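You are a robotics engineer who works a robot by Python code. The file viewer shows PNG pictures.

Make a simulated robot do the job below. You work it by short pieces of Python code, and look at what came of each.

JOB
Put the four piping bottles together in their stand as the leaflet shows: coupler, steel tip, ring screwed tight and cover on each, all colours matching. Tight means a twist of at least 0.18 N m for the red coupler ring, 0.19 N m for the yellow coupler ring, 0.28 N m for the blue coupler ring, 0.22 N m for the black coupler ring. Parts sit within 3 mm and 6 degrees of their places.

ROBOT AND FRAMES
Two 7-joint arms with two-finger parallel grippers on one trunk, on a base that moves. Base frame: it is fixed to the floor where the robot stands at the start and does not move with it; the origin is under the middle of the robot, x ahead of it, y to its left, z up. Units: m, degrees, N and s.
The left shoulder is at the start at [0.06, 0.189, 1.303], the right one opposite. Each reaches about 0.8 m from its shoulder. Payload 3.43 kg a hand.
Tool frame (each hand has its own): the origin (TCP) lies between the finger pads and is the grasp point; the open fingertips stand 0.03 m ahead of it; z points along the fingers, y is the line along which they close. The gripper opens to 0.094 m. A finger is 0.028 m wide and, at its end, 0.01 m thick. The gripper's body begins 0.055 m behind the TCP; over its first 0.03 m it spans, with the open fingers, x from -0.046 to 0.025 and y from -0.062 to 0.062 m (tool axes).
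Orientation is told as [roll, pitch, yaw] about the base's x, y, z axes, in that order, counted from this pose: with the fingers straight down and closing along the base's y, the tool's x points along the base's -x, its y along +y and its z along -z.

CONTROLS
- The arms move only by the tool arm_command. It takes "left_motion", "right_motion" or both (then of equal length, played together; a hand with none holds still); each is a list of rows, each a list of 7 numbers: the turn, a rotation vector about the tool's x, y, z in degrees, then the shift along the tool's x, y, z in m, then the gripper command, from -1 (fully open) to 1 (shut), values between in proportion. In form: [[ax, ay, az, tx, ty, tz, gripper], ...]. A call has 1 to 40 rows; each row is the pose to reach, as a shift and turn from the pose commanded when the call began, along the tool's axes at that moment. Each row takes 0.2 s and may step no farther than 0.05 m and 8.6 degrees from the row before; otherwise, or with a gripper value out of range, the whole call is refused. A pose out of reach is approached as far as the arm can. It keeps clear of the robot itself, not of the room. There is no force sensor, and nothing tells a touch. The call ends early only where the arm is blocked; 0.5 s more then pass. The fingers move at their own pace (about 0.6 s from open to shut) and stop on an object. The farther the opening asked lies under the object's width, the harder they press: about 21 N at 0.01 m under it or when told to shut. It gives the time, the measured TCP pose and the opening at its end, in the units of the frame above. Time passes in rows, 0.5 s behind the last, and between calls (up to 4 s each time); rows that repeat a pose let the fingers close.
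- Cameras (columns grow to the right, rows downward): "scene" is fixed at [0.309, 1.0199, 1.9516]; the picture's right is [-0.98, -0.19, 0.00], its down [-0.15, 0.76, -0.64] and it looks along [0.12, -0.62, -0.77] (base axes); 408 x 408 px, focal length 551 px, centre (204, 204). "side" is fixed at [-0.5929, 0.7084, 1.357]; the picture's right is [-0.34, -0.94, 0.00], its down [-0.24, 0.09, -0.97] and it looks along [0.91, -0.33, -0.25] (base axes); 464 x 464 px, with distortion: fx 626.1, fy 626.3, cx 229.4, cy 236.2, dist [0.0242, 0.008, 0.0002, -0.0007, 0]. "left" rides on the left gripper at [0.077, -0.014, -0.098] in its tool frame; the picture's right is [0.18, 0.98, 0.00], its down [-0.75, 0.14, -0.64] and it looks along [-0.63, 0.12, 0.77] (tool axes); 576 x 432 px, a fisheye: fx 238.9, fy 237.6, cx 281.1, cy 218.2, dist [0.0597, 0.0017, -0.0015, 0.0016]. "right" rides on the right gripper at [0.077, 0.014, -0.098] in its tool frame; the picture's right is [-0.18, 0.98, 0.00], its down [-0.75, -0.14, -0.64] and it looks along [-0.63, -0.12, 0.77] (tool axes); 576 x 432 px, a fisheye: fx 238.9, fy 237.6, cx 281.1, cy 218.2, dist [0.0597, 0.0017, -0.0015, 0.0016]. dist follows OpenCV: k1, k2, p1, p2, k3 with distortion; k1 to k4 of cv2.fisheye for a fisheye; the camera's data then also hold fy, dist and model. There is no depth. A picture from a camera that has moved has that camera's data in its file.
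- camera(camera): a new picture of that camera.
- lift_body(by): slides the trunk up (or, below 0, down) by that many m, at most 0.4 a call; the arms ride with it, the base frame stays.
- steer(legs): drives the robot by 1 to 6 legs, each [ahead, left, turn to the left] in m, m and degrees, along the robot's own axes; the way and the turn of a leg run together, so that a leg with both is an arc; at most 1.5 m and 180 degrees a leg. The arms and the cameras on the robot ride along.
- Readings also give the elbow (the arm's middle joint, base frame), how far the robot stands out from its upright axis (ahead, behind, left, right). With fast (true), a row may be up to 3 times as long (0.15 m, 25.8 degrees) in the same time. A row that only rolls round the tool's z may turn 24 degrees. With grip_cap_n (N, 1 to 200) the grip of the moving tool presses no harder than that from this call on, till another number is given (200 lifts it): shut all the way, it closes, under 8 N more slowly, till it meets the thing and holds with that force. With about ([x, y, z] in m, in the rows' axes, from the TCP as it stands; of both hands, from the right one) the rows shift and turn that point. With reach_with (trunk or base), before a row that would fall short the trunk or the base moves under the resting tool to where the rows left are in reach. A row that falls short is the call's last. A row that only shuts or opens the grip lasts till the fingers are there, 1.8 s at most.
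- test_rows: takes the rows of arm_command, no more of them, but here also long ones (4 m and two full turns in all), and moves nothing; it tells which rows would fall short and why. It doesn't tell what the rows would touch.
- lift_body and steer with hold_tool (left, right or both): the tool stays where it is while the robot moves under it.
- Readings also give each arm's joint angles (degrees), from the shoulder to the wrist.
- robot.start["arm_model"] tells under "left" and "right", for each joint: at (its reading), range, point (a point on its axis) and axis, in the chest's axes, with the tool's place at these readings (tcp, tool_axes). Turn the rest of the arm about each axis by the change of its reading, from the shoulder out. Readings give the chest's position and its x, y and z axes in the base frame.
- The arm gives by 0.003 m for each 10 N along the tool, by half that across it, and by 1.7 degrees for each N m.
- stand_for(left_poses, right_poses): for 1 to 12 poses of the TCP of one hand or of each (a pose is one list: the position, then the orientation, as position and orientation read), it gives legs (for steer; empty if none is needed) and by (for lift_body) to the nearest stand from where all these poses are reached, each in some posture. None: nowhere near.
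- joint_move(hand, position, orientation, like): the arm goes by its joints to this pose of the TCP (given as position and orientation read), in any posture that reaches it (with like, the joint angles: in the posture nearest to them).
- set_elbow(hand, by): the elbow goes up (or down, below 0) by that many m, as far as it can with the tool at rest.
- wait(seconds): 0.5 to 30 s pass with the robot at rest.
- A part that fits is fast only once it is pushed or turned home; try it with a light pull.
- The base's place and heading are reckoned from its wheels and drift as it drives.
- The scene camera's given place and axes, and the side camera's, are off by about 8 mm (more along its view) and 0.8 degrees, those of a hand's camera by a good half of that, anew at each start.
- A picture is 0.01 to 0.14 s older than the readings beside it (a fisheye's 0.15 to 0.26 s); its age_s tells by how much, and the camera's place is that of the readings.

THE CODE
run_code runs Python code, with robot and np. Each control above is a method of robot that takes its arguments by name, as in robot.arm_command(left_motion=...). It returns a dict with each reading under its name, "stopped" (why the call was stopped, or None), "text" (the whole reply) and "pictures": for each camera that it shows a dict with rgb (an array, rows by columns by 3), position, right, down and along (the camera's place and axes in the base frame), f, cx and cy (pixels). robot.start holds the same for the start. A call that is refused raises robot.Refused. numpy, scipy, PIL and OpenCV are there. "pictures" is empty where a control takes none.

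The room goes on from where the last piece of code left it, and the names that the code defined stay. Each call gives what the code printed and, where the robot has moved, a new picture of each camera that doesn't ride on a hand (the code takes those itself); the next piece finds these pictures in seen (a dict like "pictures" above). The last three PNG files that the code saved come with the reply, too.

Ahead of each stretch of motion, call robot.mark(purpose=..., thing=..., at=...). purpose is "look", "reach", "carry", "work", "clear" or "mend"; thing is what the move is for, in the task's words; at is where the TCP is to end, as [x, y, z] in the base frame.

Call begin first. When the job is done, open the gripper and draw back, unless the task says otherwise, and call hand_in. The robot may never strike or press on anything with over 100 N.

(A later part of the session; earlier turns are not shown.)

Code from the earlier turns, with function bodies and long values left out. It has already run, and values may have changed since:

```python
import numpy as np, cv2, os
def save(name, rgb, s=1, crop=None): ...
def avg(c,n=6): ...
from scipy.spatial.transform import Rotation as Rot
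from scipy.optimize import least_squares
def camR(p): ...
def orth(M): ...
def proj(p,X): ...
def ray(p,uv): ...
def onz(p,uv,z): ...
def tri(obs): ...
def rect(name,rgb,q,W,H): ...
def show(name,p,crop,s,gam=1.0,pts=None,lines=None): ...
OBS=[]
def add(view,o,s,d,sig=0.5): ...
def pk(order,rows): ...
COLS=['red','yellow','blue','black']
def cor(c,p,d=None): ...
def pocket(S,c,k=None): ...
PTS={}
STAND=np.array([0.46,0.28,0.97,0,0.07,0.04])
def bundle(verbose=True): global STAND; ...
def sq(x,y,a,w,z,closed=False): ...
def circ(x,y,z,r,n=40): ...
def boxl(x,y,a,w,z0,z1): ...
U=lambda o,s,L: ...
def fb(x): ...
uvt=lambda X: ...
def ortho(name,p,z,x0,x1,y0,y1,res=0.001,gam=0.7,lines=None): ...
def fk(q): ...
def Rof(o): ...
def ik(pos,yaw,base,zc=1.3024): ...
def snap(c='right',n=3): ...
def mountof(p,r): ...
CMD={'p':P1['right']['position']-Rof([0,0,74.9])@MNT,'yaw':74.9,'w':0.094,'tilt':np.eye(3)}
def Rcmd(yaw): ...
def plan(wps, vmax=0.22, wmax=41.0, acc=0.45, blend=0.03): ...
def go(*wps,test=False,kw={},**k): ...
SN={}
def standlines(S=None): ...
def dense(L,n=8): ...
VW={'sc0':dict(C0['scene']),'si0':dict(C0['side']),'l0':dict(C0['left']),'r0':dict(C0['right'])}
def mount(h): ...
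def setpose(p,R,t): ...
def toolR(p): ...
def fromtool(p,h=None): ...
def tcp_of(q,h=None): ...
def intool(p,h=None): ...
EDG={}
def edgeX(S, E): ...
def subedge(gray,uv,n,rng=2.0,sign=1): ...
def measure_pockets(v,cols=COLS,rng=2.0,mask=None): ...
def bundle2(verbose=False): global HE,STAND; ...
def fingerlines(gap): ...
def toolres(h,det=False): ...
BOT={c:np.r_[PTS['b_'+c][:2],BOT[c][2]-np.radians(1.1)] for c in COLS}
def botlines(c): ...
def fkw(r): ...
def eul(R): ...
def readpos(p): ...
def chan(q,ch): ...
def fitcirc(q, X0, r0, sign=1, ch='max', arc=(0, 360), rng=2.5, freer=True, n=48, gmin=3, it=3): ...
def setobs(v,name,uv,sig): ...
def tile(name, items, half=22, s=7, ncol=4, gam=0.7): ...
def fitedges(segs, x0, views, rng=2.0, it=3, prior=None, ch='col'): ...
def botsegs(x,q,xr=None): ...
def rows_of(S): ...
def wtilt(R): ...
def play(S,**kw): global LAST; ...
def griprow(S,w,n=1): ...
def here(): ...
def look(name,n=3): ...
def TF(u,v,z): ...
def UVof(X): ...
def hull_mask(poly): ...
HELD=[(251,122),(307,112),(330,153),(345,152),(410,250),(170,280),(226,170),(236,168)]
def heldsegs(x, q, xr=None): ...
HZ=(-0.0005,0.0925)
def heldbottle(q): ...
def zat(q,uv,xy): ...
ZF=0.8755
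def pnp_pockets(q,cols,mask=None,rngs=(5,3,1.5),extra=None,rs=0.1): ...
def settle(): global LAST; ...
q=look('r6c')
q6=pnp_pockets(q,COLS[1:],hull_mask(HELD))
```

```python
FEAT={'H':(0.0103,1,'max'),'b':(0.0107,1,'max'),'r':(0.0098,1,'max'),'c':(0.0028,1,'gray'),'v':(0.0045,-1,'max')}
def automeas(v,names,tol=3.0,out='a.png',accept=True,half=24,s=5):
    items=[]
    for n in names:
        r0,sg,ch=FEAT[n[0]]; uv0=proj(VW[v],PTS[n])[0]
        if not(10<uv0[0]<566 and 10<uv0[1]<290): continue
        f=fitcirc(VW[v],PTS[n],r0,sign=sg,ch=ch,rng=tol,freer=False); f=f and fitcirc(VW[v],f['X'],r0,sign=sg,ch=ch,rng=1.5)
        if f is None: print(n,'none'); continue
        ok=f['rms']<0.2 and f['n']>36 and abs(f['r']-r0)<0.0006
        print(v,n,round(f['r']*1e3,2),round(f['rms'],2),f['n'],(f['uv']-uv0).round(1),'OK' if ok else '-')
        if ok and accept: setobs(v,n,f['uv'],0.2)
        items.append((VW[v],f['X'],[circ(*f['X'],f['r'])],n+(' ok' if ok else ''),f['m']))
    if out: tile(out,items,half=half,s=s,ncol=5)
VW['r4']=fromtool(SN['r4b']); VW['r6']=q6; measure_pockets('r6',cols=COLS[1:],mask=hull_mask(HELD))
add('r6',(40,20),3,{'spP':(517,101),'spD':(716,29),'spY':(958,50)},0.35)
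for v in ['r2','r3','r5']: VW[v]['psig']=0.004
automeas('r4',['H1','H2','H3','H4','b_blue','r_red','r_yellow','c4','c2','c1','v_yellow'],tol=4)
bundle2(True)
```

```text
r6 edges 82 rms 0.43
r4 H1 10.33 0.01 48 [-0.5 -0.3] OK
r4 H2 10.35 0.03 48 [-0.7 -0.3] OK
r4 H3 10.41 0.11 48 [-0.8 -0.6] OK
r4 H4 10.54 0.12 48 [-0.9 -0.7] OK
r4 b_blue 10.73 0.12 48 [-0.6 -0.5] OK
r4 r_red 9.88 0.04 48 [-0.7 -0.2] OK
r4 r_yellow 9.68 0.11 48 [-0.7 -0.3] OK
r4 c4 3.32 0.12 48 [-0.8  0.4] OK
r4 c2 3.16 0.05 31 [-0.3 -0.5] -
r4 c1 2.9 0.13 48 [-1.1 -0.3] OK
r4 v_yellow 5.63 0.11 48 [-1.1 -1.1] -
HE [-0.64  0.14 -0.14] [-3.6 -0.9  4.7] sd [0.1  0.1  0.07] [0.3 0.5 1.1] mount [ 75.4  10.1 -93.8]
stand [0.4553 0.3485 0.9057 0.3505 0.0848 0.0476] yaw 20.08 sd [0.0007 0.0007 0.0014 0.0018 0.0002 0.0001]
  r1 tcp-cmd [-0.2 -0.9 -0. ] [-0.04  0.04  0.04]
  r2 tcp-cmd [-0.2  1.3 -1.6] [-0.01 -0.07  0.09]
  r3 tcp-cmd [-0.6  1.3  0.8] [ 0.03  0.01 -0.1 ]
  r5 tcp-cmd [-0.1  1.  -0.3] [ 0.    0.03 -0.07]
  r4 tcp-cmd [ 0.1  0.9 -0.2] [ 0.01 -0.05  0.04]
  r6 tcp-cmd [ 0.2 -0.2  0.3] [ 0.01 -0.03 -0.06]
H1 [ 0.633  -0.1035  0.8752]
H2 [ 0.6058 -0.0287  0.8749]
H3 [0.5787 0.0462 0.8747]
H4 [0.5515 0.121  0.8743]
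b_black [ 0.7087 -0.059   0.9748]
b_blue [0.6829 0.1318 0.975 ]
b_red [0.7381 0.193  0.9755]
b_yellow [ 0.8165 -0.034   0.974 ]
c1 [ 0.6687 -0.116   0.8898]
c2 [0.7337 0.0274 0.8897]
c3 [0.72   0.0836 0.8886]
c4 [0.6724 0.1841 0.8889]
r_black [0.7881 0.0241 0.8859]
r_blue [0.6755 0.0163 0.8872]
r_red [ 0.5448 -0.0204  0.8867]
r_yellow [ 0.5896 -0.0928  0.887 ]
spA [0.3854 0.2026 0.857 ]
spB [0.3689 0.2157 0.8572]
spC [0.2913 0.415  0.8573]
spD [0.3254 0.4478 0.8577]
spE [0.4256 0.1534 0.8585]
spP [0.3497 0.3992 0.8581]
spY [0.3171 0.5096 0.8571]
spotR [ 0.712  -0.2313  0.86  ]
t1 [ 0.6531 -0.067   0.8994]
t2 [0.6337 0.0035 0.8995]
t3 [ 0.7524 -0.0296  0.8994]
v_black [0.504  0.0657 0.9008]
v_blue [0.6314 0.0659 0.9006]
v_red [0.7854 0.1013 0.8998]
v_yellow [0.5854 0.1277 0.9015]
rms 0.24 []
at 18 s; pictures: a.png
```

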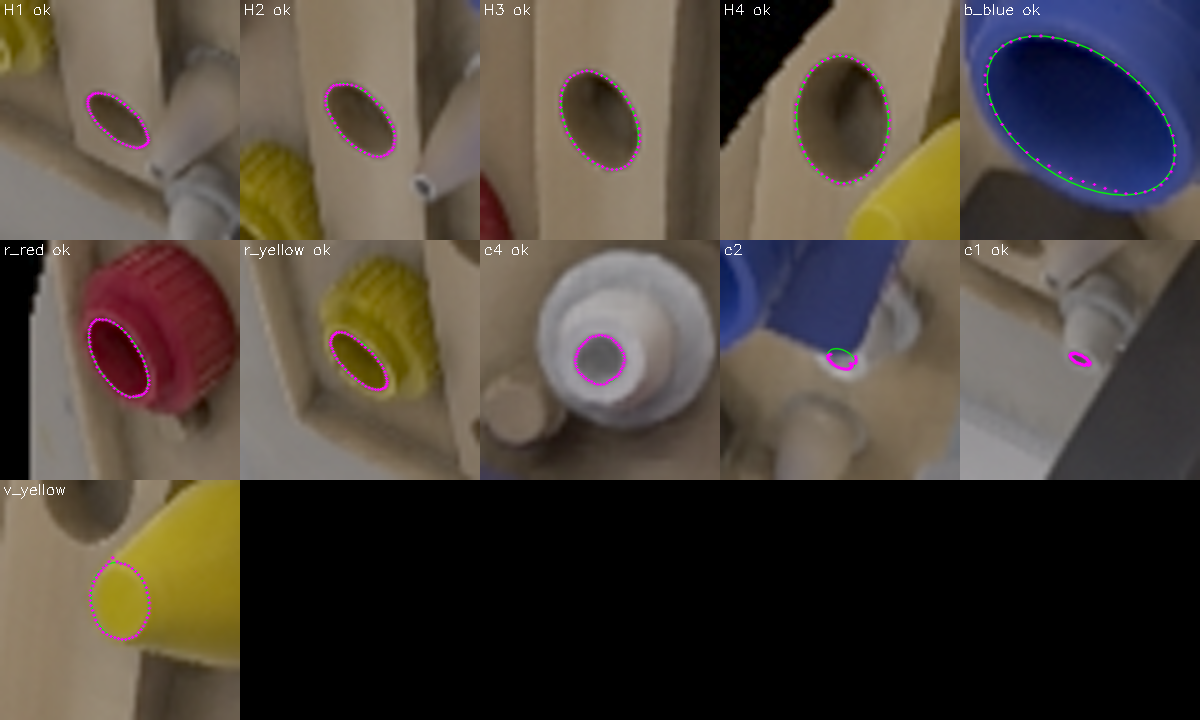

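```python
FEAT['c']=(0.0031,1,'gray'); FEAT['v']=(0.0056,-1,'max')
ZS=0.959; items=[]
for c,vs in [('yellow',['r2','sc0','si0']),('black',['r2','r3','r4','sc0']),('blue',['r3','r4','r1'])]:
    x0=np.r_[PTS['b_'+c][:2],BOT[c][2],0.046,ZS]
    x,rms,m=fitedges(botsegs,x0,[VW[v] for v in vs],prior=lambda y:np.array([(y[4]-ZS)/0.001,(y[3]-0.046)/0.0005]))
    print(c,x.round(4),np.degrees(x[2]).round(1),round(rms,2),PTS['b_'+c].round(4)); BOT[c]=x[:3]
    for v,mm in list(zip(vs,m))[:2]: items.append((VW[v],np.r_[x[:2],0.93],[dense(l) for l in boxl(*x[:4],x[4]-0.093,x[4])],c,mm))
tile('a.png',items[:4],half=40,s=6,ncol=2)
SY=np.degrees(STAND[3])
def ease(S):
    A=np.vstack([here(),S,S[-1:]]); B=A.copy(); B[1:]=0.6*A[1:]+0.4*A[:-1]; return B[1:]
def go(*wps,test=False,kw={},pre=None,grip=None,**k):
    keep=dict(CMD)
    if pre is not None: CMD['p']=pre[-1][:3].copy(); CMD['yaw']=pre[-1][3]; CMD['w']=pre[-1][4]
    S=ease(plan(list(wps),**k)); CMD.update(keep)
    if pre is not None: S=np.vstack([pre,S])
    if grip is not None: S=griprow(S,grip)
    if test: print(len(S),robot.test_rows(right_motion=rows_of(S[:40]))['text']); return S
    return play(S,**kw)
Y=BOT['yellow']
S=go(dict(d=[0,0,0.075],b=0.03),dict(p=TF(0.60,0.05,1.05),b=0.06),dict(p=[Y[0],Y[1],1.04],yaw=np.degrees(Y[2]),b=0.025),dict(p=[Y[0],Y[1],0.957],v=0.12),dict(d=[0,0,0.125]),test=True)
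```

```text
yellow [ 0.8167 -0.0332  0.2743  0.0447  0.9592] 15.7 0.26 [ 0.8165 -0.034   0.974 ]
black [ 0.7076 -0.0591 -0.7082  0.0444  0.9595] -40.6 0.13 [ 0.7087 -0.059   0.9748]
blue [0.6832 0.1311 0.331  0.0457 0.9597] 19.0 0.15 [0.6829 0.1318 0.975 ]
27 every row is in reach
at 18 s; pictures: scene, side, a.png
```

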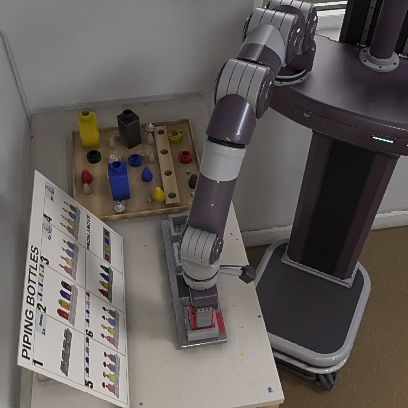

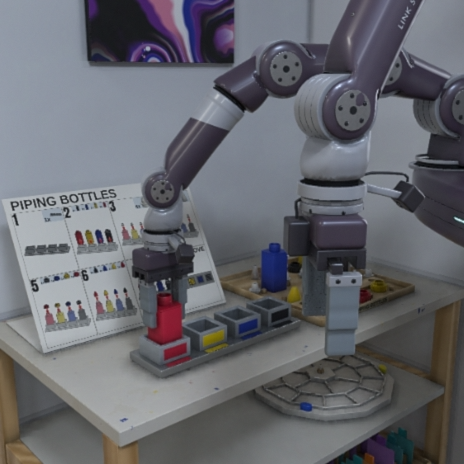

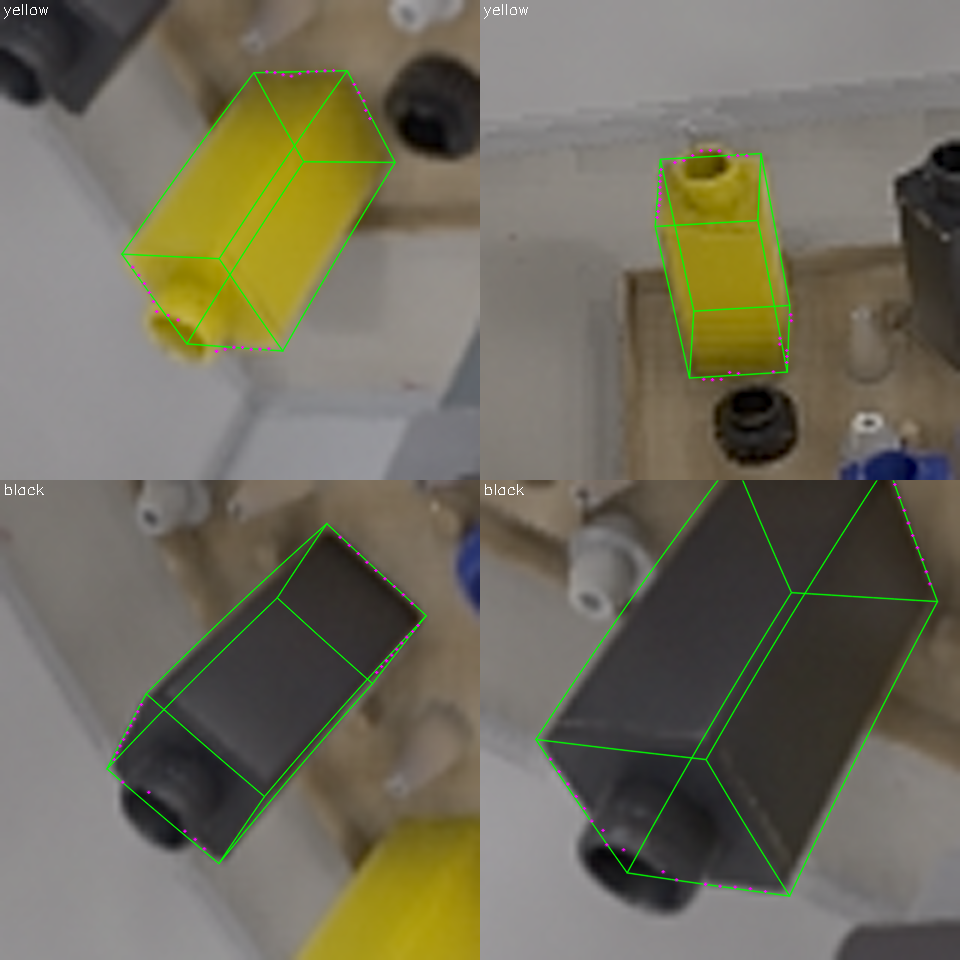

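```python
CMD['p']=CMD['p']+[0.0004,-0.0003,0.0005]
S=here(); S[0,2]-=0.002; play(S)
robot.mark(purpose='clear',thing='red bottle',at=[float(v) for v in CMD['p']+[0,0,0.068]])
go(dict(d=[0,0,0.068]),pre=griprow(here(),0.064)[1:])
q7=look('r7'); save('a.png',q7['rgb'],2)
CMD['tilt']=np.array([0.2,0.2,0])
robot.mark(purpose='reach',thing='yellow bottle',at=[float(Y[0]),float(Y[1]),0.957])
go(dict(p=TF(0.60,0.05,1.05),b=0.08),dict(p=[Y[0],Y[1],1.04],yaw=16.3,b=0.025),dict(p=[Y[0],Y[1],0.957],v=0.12),grip=0.032)
q=look('r8'); VW['r8']=q; save('b.png',q['rgb'],2)
```

```text
t 18.6 cmd [0.4113 0.4668 0.9654] 20.0 err [ 0.5 -0.5  2.7] tilt [0.12 0.26] yaw 19.7 gap 0.0496 q [-4.3, 67.4, 10.9, 62.8, 0.6, 38.7, 59.0] stop None
t 20.5 cmd [0.4113 0.4668 1.0334] 20.0 err [-0.7 -0.8 -1. ] tilt [0.12 0.26] yaw 19.7 gap 0.064 q [-4.4, 57.9, 10.5, 68.5, 0.5, 42.8, 59.2] stop None
r7 read-cmd [-0.8 -0.  -0.3] tilt [0.27 0.35] yaw 19.73
t 26.4 cmd [ 0.8167 -0.0332  0.957 ] 16.3 err [-0.1 -3.1 -0.9] tilt [-0.34  0.11] yaw 16.3 gap 0.0498 q [75.0, 67.1, 13.2, 63.3, -0.4, 36.4, -16.1] stop None
r8 read-cmd [-0.1 -1.4 -0.1] tilt [-0.15 -0.06] yaw 16.31
at 26 s; pictures: scene, side, a.png, b.png
```

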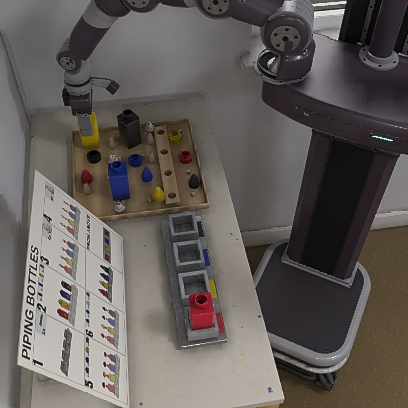

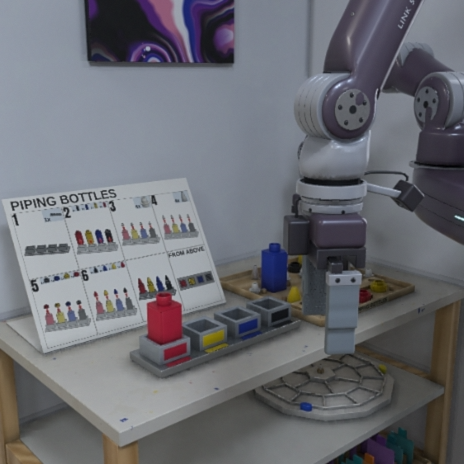

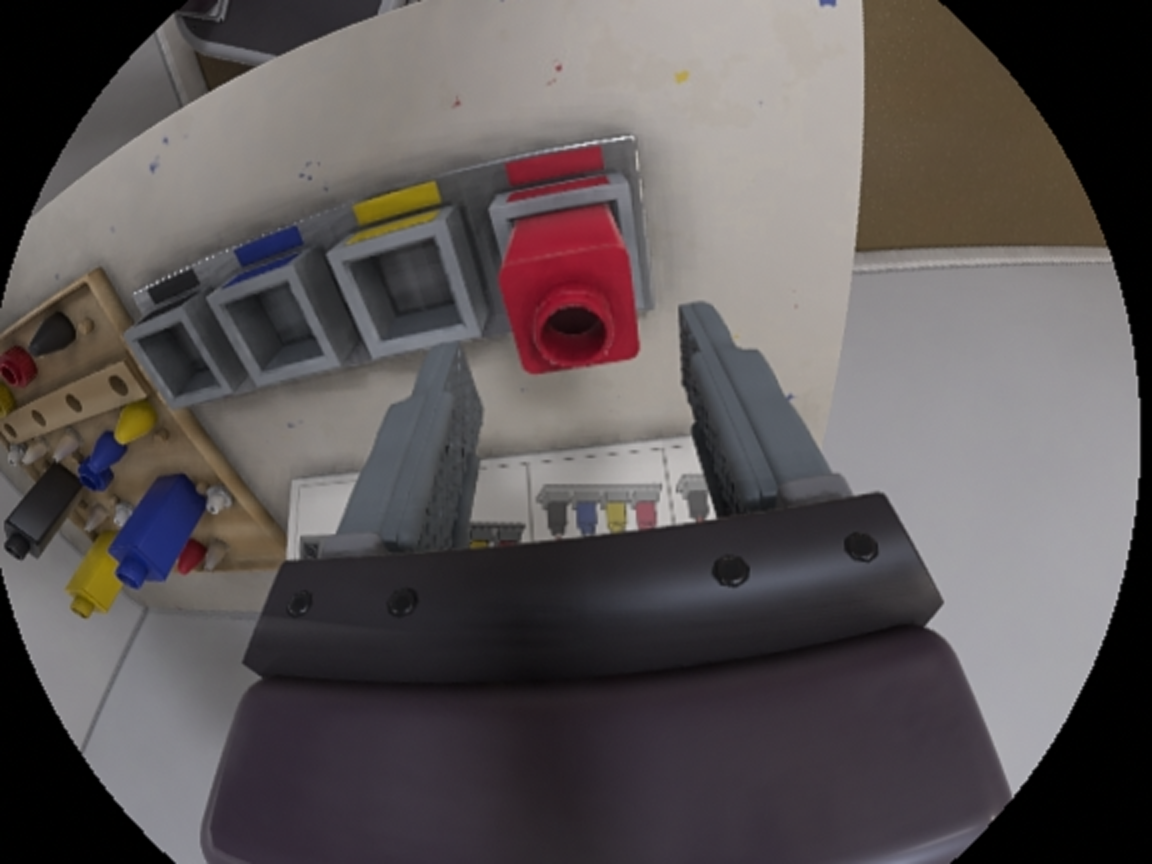

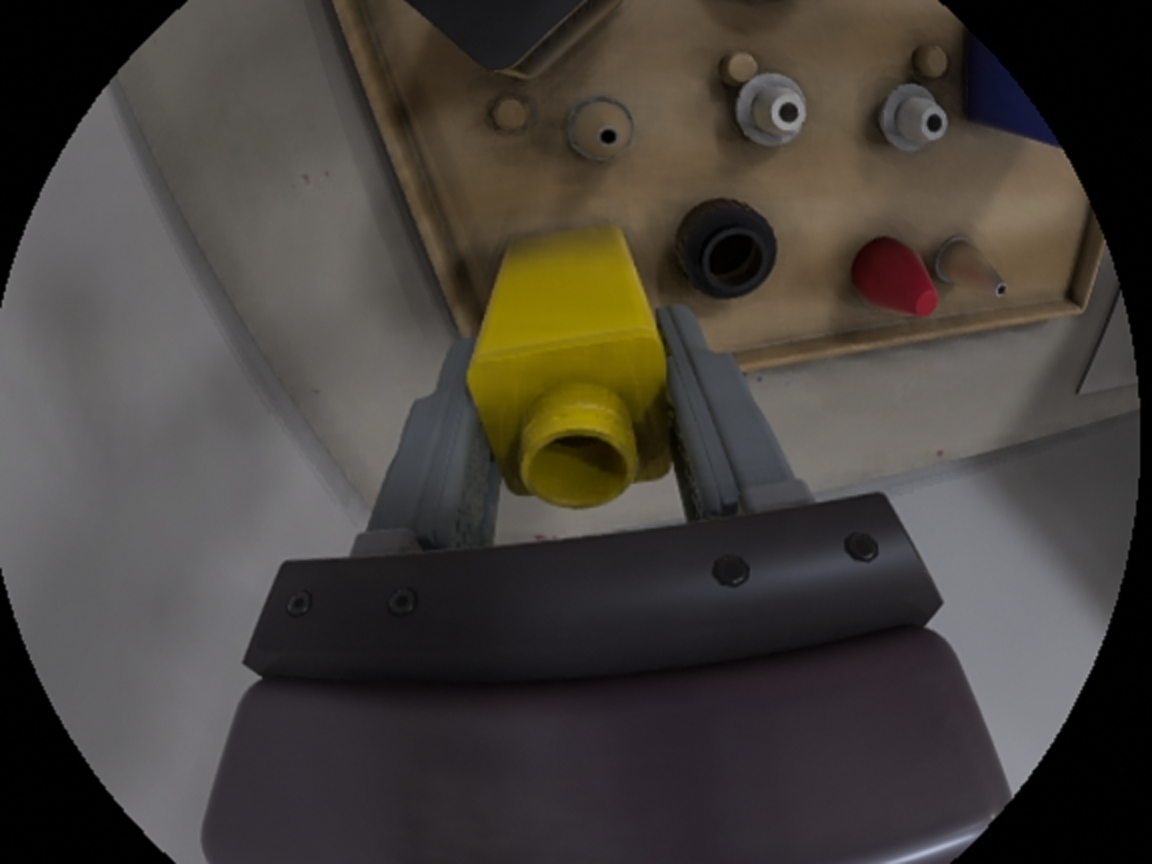

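```python
FEAT['t']=(0.0018,1,'gray')
add('r8',(0,0),2,{'c2':(788,113),'c3':(935,123),'t3':(608,136),'t4':(1001,290),'r_black':(731,256),'v_red':(926,300),'spotR':(306,179)},0.5)
add('si0',(222,218),10,{'t4':(333,477)})
VW['r7']=q7; VW['r7']['psig']=0.0015
FING=lambda gap:None
measure_pockets('r7',cols=COLS[1:],rng=3)
add('r7',(0,0),2,{'spP':(457,102),'spD':(558,68),'spY':(681,77),'spA':(154,168),'spB':(166,140)},0.5)
automeas('r7',['H2','H3','H4'],out=None)
bundle2()
measure_pockets('r7',cols=COLS[1:])
automeas('r8',['c2','c3','t3','t4','r_black','v_red'],tol=2,half=26,s=6)
automeas('r3',['c4','c2','v_yellow','t2','v_red'],tol=2,out='b.png')
automeas('r4',['c4','v_yellow','t2'],tol=2,out=None)
bundle2(True)
```

```text
r7 edges 84 rms 0.53
r7 H2 9.85 0.01 48 [ 0.  -0.2] OK
r7 H3 9.88 0.11 48 [-0.1 -0.3] OK
r7 H4 10.04 0.02 48 [-0.1 -0.3] OK
HE [-0.57  0.17 -0.17] [-3.6 -0.8  4.6] sd [0.09 0.08 0.06] [0.3 0.5 1.1] mount [ 75.3  10.  -94. ]
stand [0.4551 0.3486 0.9053 0.3519 0.0849 0.0476] yaw 20.16 sd [0.0007 0.0006 0.0013 0.0015 0.0002 0.0001]
  r1 tcp-cmd [-0.3 -0.8 -0.2] [-0.02  0.04  0.04]
  r2 tcp-cmd [-0.1  1.3 -2. ] [ 0.01 -0.08  0.13]
  r3 tcp-cmd [-0.1  1.5  0.2] [ 0.04  0.01 -0.07]
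  r5 tcp-cmd [-0.4  1.  -0.6] [ 0.02  0.03 -0.03]
  r4 tcp-cmd [ 0.5  1.2 -0.9] [ 0.02 -0.05  0.07]
  r6 tcp-cmd [-0.1 -0.2 -0.1] [ 0.01 -0.03 -0.04]
  r8 tcp-cmd [-0.4 -0.3  2.3] [-0.09  0.04 -0.1 ]
  r7 tcp-cmd [ 0.8 -0.1 -0.7] [ 0.   -0.02 -0.02]
rms 3.73 [('sc0', 'spotR', [-16.0, 4.2]), ('si0', 'r_black', [0.5, 1.6]), ('l0', 'spotR', [10.3, -0.1]), ('r0', 'spotR', [-4.9, 0.2]), ('r2', 'spotR', [13.2, 6.7]), ('r8', 'spotR', [-64.3, -1.1])]
r7 edges 84 rms 0.23
r8 c2 3.37 0.0 48 [ 0.3 -0.2] OK
r8 c3 3.28 0.01 48 [-0.1  0.3] OK
r8 t3 2.2 0.12 48 [-0. -0.] OK
r8 t4 1.84 0.12 48 [0.4 0. ] OK
r8 r_black 10.57 0.12 48 [2.3 2. ] -
r8 v_red 6.02 0.19 46 [1.2 1.7] OK
r3 c4 3.21 0.12 48 [-0.   0.3] OK
r3 c2 2.78 0.1 48 [0.2 0.1] OK
r3 v_yellow 5.7 0.11 43 [-0.2 -0.3] OK
r3 t2 1.56 0.01 48 [0.2 0.6] OK
r3 v_red 4.45 0.1 48 [-0.1 -0.6] -
r4 c4 3.32 0.11 48 [-0.   0.1] OK
r4 v_yellow 5.63 0.12 48 [-0.4 -0.6] OK
r4 t2 1.64 0.01 48 [0.1 0.3] OK
HE [-0.57  0.14 -0.16] [-3.6 -0.8  4.7] sd [0.09 0.08 0.06] [0.3 0.5 1. ] mount [ 75.3  10.1 -93.9]
stand [0.4551 0.3485 0.9054 0.3515 0.0849 0.0476] yaw 20.14 sd [0.0007 0.0006 0.0012 0.0015 0.0002 0.0001]
  r1 tcp-cmd [-0.4 -0.8 -0. ] [-0.02  0.04  0.04]
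  r2 tcp-cmd [-0.2  1.3 -1.7] [ 0.01 -0.07  0.13]
  r3 tcp-cmd [-0.1  1.4  0.6] [ 0.05  0.   -0.07]
  r5 tcp-cmd [-0.4  0.9 -0.4] [ 0.02  0.03 -0.03]
  r4 tcp-cmd [ 0.6  0.9 -0.6] [ 0.03 -0.06  0.05]
  r6 tcp-cmd [-0.1 -0.2  0.1] [ 0.01 -0.03 -0.04]
  r8 tcp-cmd [-0.4 -0.   0.9] [-0.1   0.04 -0.08]
  r7 tcp-cmd [ 0.8 -0.1 -0.5] [ 0.   -0.02 -0.02]
H1 [ 0.6336 -0.1042  0.8742]
H2 [ 0.6063 -0.0292  0.8741]
H3 [0.579  0.0459 0.8739]
H4 [0.5517 0.1208 0.8736]
b_black [ 0.7096 -0.0594  0.9739]
b_blue [0.6835 0.1317 0.9745]
b_red [0.7389 0.193  0.9748]
b_yellow [ 0.8178 -0.0344  0.973 ]
c1 [ 0.6693 -0.1164  0.889 ]
c2 [0.7348 0.0267 0.8882]
c3 [0.7207 0.0837 0.8884]
c4 [0.673  0.1839 0.8879]
r_black [0.7902 0.0221 0.8826]
r_blue [0.6761 0.016  0.8863]
r_red [ 0.5451 -0.0208  0.886 ]
r_yellow [ 0.5901 -0.0933  0.8862]
spA [0.3852 0.2025 0.8569]
spB [0.3685 0.2156 0.8571]
spC [0.2909 0.4148 0.8573]
spD [0.3251 0.4477 0.8576]
spE [0.4255 0.1532 0.8581]
spP [0.3493 0.3991 0.8578]
spY [0.3167 0.5095 0.857 ]
spotR [ 0.7822 -0.2781  0.7896]
t1 [ 0.6538 -0.0675  0.8986]
t2 [0.6345 0.0028 0.8987]
t3 [ 0.7535 -0.0311  0.8975]
t4 [0.771  0.1425 0.8985]
v_black [0.5041 0.0655 0.9003]
v_blue [0.6318 0.0656 0.8999]
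v_red [0.7856 0.1025 0.9012]
v_yellow [0.5854 0.1277 0.901 ]
rms 3.77 [('sc0', 'spotR', [-15.9, 4.2]), ('si0', 'r_black', [0.6, 1.6]), ('l0', 'spotR', [10.2, -0.1]), ('r0', 'spotR', [-4.9, 0.2]), ('r2', 'spotR', [13.1, 6.7]), ('r8', 'spotR', [-65.6, -1.0])]
at 26 s; pictures: a.png, b.png
```

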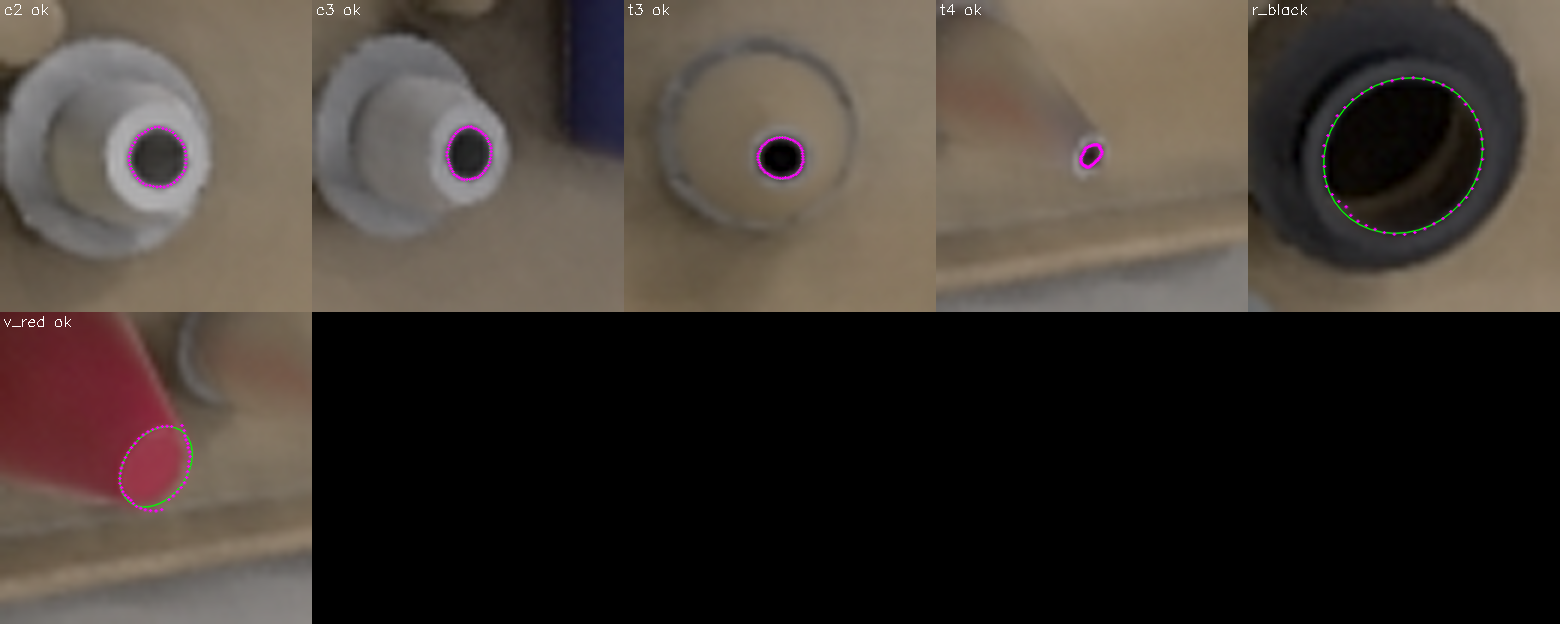

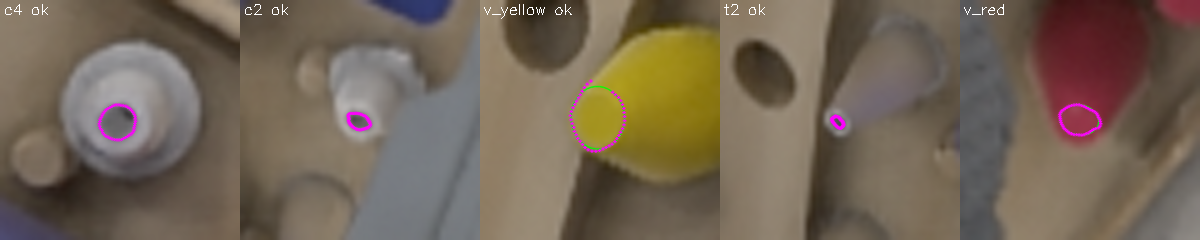

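```python
OBS[:]=[o for o in OBS if not((o[0],o[1]) in [('r8','spotR'),('si0','r_black'),('r0','r_black')])]; del PTS['spotR']
f=fitcirc(VW['r8'],PTS['r_black'],0.0103,rng=3); setobs('r8','r_black',f['uv'],0.25)
bundle2(); SY=np.degrees(STAND[3])
def hover_bottle(c,name,*via):
    x,m=heldbottle(SN[list(SN)[-1]])
    pk_=pocket(STAND,c); Rt=Rcmd(SY); tgt=np.r_[pk_[:2],STAND[2]+0.007]-Rt@np.r_[x[2:4],HZ[1]]
    robot.mark(purpose='carry',thing=c+' bottle',at=[float(v) for v in tgt-[0,0,0.037]])
    go(*via,dict(p=tgt+[0,0,0.035],yaw=SY,b=0.03),dict(p=tgt,v=0.1))
    return check_bottle(c,name)
def check_bottle(c,name):
    q=look(name); i=COLS.index(c)
    occl=[hull_mask(HELD)]
    for cc in COLS[:i]:
        h=cv2.convexHull(np.float32(proj(q,np.vstack([sq(*pocket(STAND,cc)[:2],STAND[3],0.046,z) for z in (0.906,0.972)]+[circ(*pocket(STAND,cc)[:2],0.986,0.013)])))).reshape(-1,2); occl.append(hull_mask(h))
    mk=lambda uv:np.all([o(uv) for o in occl],0)
    VW[name]=pnp_pockets(q,COLS[i:],mk,rngs=(3,2,1.5)); measure_pockets(name,cols=COLS[i:],mask=mk); VW[name]['psig']=0.0015
    x,m=heldbottle(VW[name]); t,Rt=tcp_of(VW[name]); B=t+Rt@np.r_[x[2:4],HZ[1]]; e=UVof(B)-UVof(pocket(STAND,c))
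    print('bottom-pocket uv',(e*1e3).round(2),'z',((B[2]-STAND[2])*1e3).round(1),'bottle yaw',(eul(Rt)[2]-np.degrees(x[4])).round(2),SY)
    pkt=[dense((sq(*pocket(STAND,cc)[:2],STAND[3],STAND[5],STAND[2],True)-t)@Rt) for cc in COLS]
    show('a.png',intool(VW[name]),(120,70,360,230),6,0.7,lines=pkt+[(dense(sq(x[2],x[3],x[4],0.046,HZ[1],True)),(255,255,0))])
    return e,B[2]-STAND[2],t
CMD['p']=tcp_of(VW['r8'])[0]+[0,0.001,0]
E=hover_bottle('yellow','r9',dict(d=[0,0,0.128],b=0.035),dict(p=TF(0.62,0.0,1.083),b=0.06))
```

```text
HE [-0.64  0.13 -0.14] [-3.5 -1.   4.7] sd [0.09 0.08 0.06] [0.3 0.5 1. ] mount [ 75.4  10.1 -93.8]
stand [0.4554 0.3485 0.9055 0.3509 0.085  0.0477] yaw 20.1 sd [0.0007 0.0006 0.0012 0.0015 0.0002 0.0001]
  r1 tcp-cmd [-0.4 -1.1  0.4] [-0.06  0.04  0.05]
  r2 tcp-cmd [-0.3  1.1 -1.2] [-0.   -0.06  0.1 ]
  r3 tcp-cmd [-0.2  1.2  1. ] [ 0.04  0.01 -0.08]
  r5 tcp-cmd [-0.3  1.  -0.1] [ 0.    0.03 -0.05]
  r4 tcp-cmd [ 0.5  0.6 -0.2] [ 0.02 -0.06  0.04]
  r6 tcp-cmd [ 0.  -0.2  0.4] [ 0.01 -0.03 -0.05]
  r8 tcp-cmd [-0.4  0.4 -0.4] [-0.  0. -0.]
  r7 tcp-cmd [ 0.9 -0.  -0.2] [-0.02 -0.03 -0.04]
rms 0.22 []
held bottle top [-1.23  0.01] bottom [-0.87  0.48] yaw -0.42 rms 0.12
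t 31.7 cmd [0.4401 0.3876 1.005 ] 20.1 err [-1.2 -1.4 -0.2] tilt [-0.03 -0.22] yaw 20.1 gap 0.0498 q [1.0, 48.5, 20.7, 83.3, -0.4, 27.3, 54.1] stop None
r9 read-cmd [-0.8 -1.5  0.4] tilt [-0.13 -0.14] yaw 20.08
_ edges 61 rms 0.99
_ edges 61 rms 0.3
_ edges 61 rms 0.31
pnp tcp [0.4395 0.388  1.0056] -read [0.2 1.9 0.2] -cmd [-0.6  0.3  0.6] [-0.17 -0.08 19.85]
r9 edges 61 rms 0.31
held bottle top [-1.44 -0.03] bottom [-0.62  0.36] yaw -0.11 rms 0.12
bottom-pocket uv [-0.6   0.14] z 7.6 bottle yaw 19.96 20.10328032472684
at 32 s; pictures: scene, side, a.png
```

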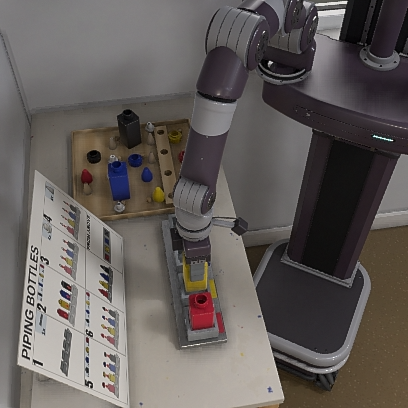

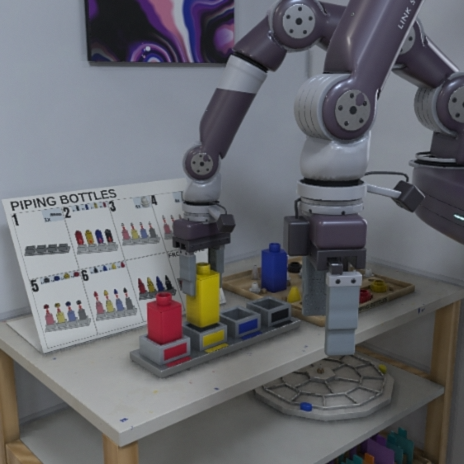

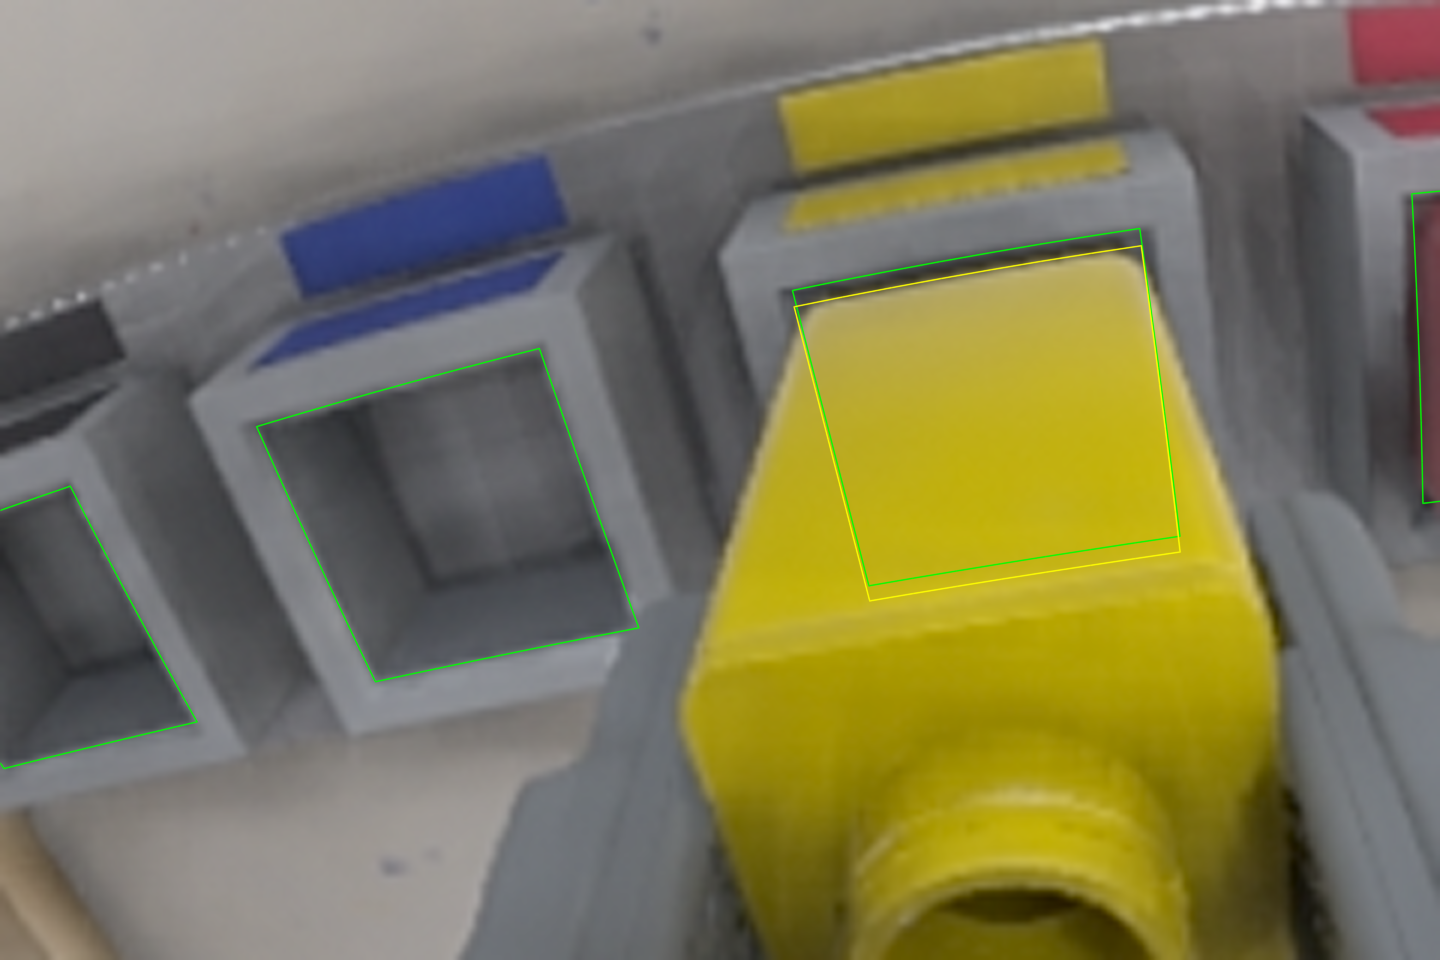

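```python
def seat_bottle(c,E):
    e,h,t=E; CMD['p']=t.copy(); n0=fitcirc(intool(SN[list(SN)[-1]]),np.array([-0.001,0,-0.0165]),0.0112,rng=5)
    go(dict(d=TF(-e[0],-e[1],-h+0.004),v=0.04,b=0.002),dict(d=[0,0,-0.009],v=0.035,b=0.002),dict(d=[0,0,-0.0265],v=0.06))
    q=look('s_'+c); n1=fitcirc(intool(q),np.array([-0.001,0,-0.0165]),0.0112,rng=5)
    slip=np.linalg.norm(n1['uv']-n0['uv']); zz=q['cmd'][0][2]-HZ[1]-ZF; print('slip px',slip.round(2),'bottom above floor',zz.round(4))
    assert slip<3.5 and zz<0.003
    robot.mark(purpose='clear',thing=c+' bottle',at=[float(v) for v in CMD['p']+[0,0,0.068]])
    go(dict(d=[0,0,0.068]),pre=griprow(here(),0.064)[1:])
    return look('u_'+c)
def get_bottle(c,name,*via):
    B=BOT[c]; robot.mark(purpose='reach',thing=c+' bottle',at=[float(B[0]),float(B[1]),0.957])
    go(*via,dict(p=[B[0],B[1],1.035],yaw=np.degrees(B[2]),b=0.025),dict(p=[B[0],B[1],0.957],v=0.12),grip=0.032)
    q=look(name); VW[name]=q; save('b.png',q['rgb'],2); assert 0.047<LAST['right_finger_gap']<0.052
q=seat_bottle('yellow',E); save('a.png',q['rgb'],2)
BOT['blue'][:2]=PTS['b_blue'][:2]
get_bottle('blue','r10')
```

```text
t 33.1 cmd [0.4401 0.388  0.9665] 20.1 err [-0.2 -2.2  1.3] tilt [-0.06 -0.13] yaw 20.1 gap 0.0498 q [1.2, 54.2, 21.6, 79.6, -0.5, 24.6, 54.1] stop None
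s_yellow read-cmd [-0.1 -0.6  0.9] tilt [-0.17 -0.1 ] yaw 20.13
slip px 0.67 bottom above floor -0.0006
t 35.0 cmd [0.4401 0.388  1.0345] 20.1 err [ 0.4 -0.1  2.7] tilt [-0.03 -0.22] yaw 20.1 gap 0.0639 q [1.2, 44.4, 20.1, 85.0, -0.4, 30.4, 54.0] stop None
u_yellow read-cmd [ 0.6 -0.2  2.4] tilt [-0.12 -0.21] yaw 20.15
t 39.2 cmd [0.6833 0.1316 0.957 ] 19.0 err [ 1.4 -1.9  0.2] tilt [-0.16  0.16] yaw 18.7 gap 0.05 q [50.9, 50.2, 27.0, 84.9, -0.2, 17.9, 5.6] stop None
r10 read-cmd [ 1.7 -1.3  0.3] tilt [-0.05  0.12] yaw 18.68
at 39 s; pictures: scene, side, a.png, b.png
```

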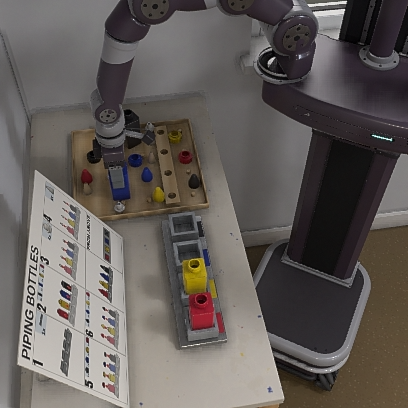

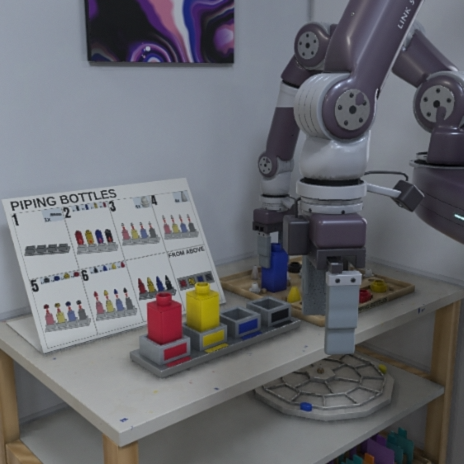

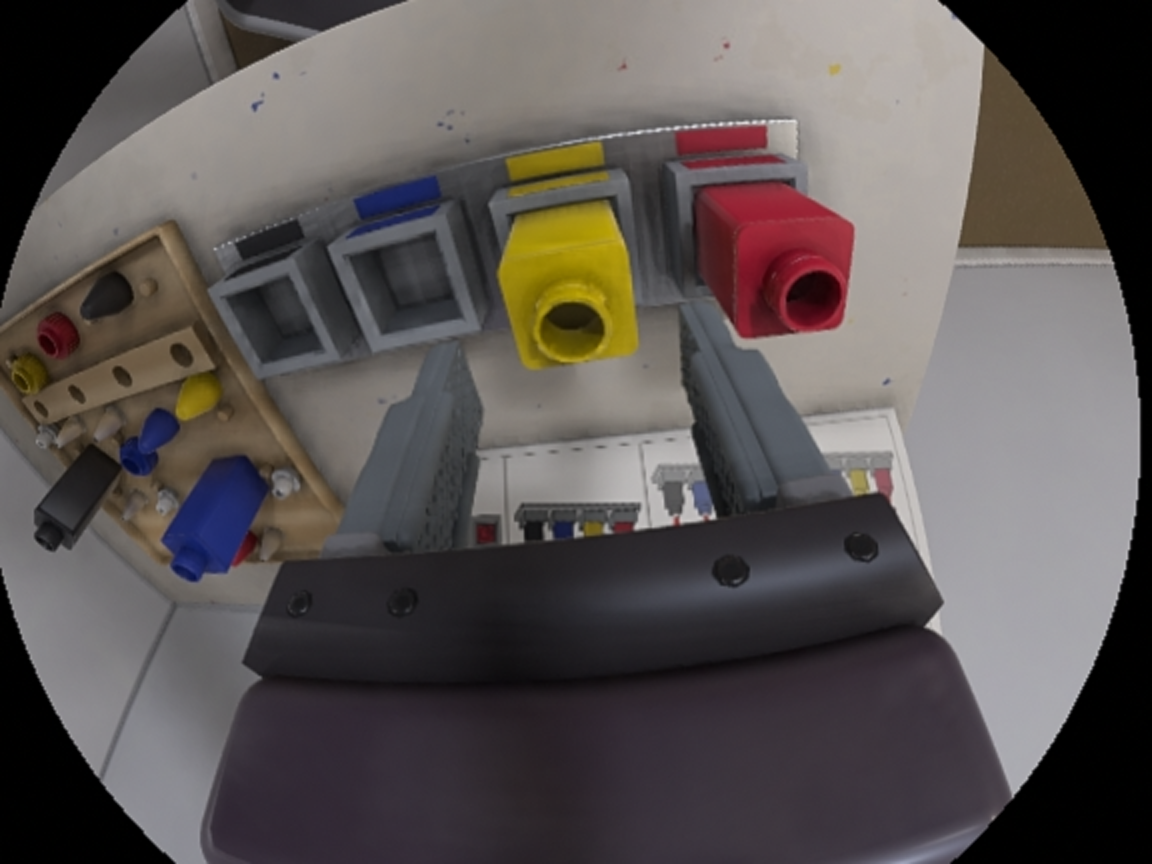

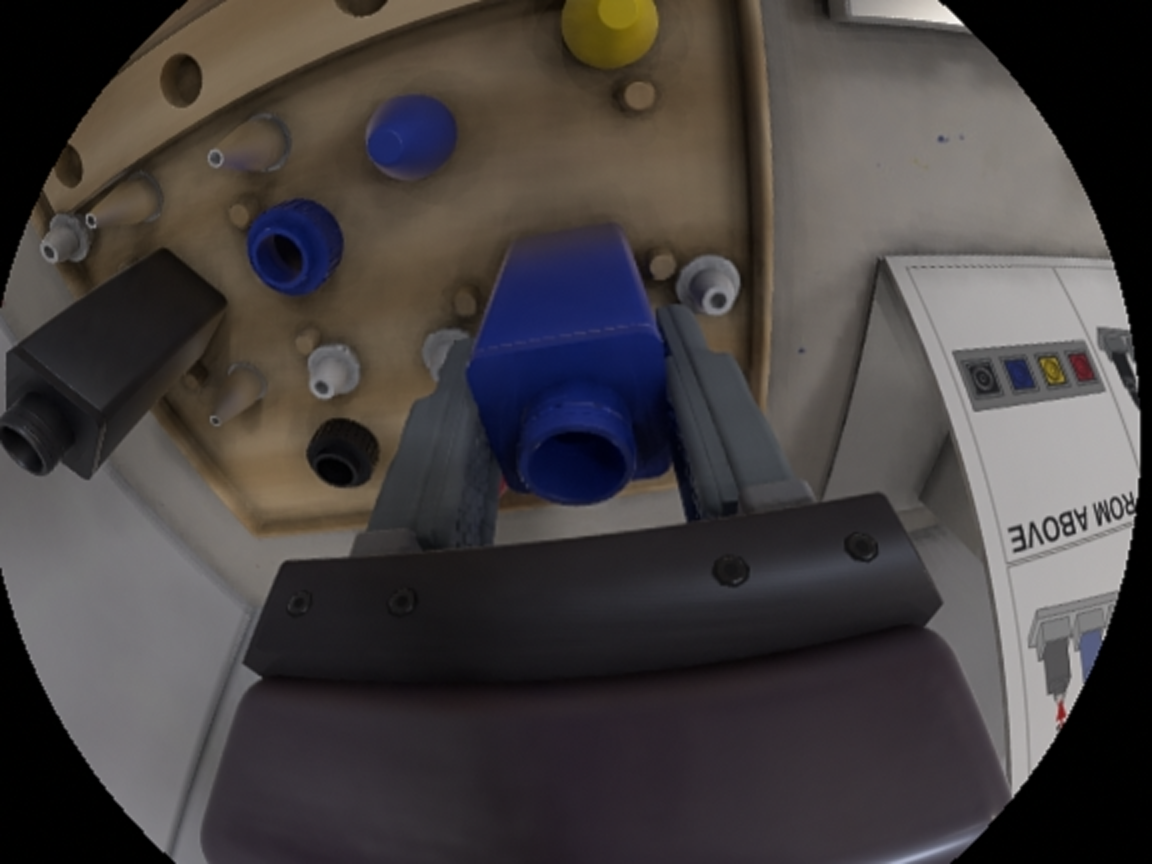

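```python
automeas('r10',['H2','c4','c2','c1','t1','t2','t3','r_blue','r_black','v_blue','v_yellow'],tol=3,out='b.png')
E=hover_bottle('blue','r11',dict(d=[0,0,0.085],b=0.035))
```

```text
r10 H2 10.47 0.01 48 [0.2 0. ] OK
r10 c4 3.13 0.01 48 [0.6 0. ] OK
r10 c2 3.2 0.12 48 [0.3 0.3] OK
r10 c1 3.14 0.13 48 [0.6 0.5] OK
r10 t1 1.76 0.0 48 [0.6 0.3] OK
r10 t2 2.02 0.01 48 [-0.2 -0.2] OK
r10 t3 1.51 0.01 48 [0.3 0.3] OK
r10 r_blue 10.08 0.12 48 [0.2 0.2] OK
r10 r_black 10.99 0.21 46 [-1.4  1.8] -
r10 v_blue 5.87 0.24 41 [-1.3 -0.9] -
held bottle top [-1.17  0.01] bottom [0.18 1.02] yaw 0.19 rms 0.2
t 42.1 cmd [0.4705 0.3077 1.005 ] 20.1 err [ 0.2 -2.2 -1.2] tilt [ 0.07 -0.19] yaw 20.2 gap 0.05 q [9.3, 38.1, 29.8, 95.0, -0.3, 16.9, 45.8] stop None
r11 read-cmd [ 0.8 -2.2 -0.8] tilt [-0.03 -0.06] yaw 20.05
_ edges 22 rms 1.54
_ edges 36 rms 0.8
_ edges 37 rms 0.53
pnp tcp [0.4738 0.3064 1.006 ] -read [2.5 0.9 1.7] -cmd [ 3.3 -1.3  1. ] [-0.05 -0.05 19.96]
r11 edges 37 rms 0.52
held bottle top [-1.52  0.  ] bottom [0.29 1.06] yaw 0.03 rms 0.13
bottom-pocket uv [ 2.59 -2.36] z 8.0 bottle yaw 19.93 20.10328032472684
at 42 s; pictures: scene, side, b.png, a.png
```

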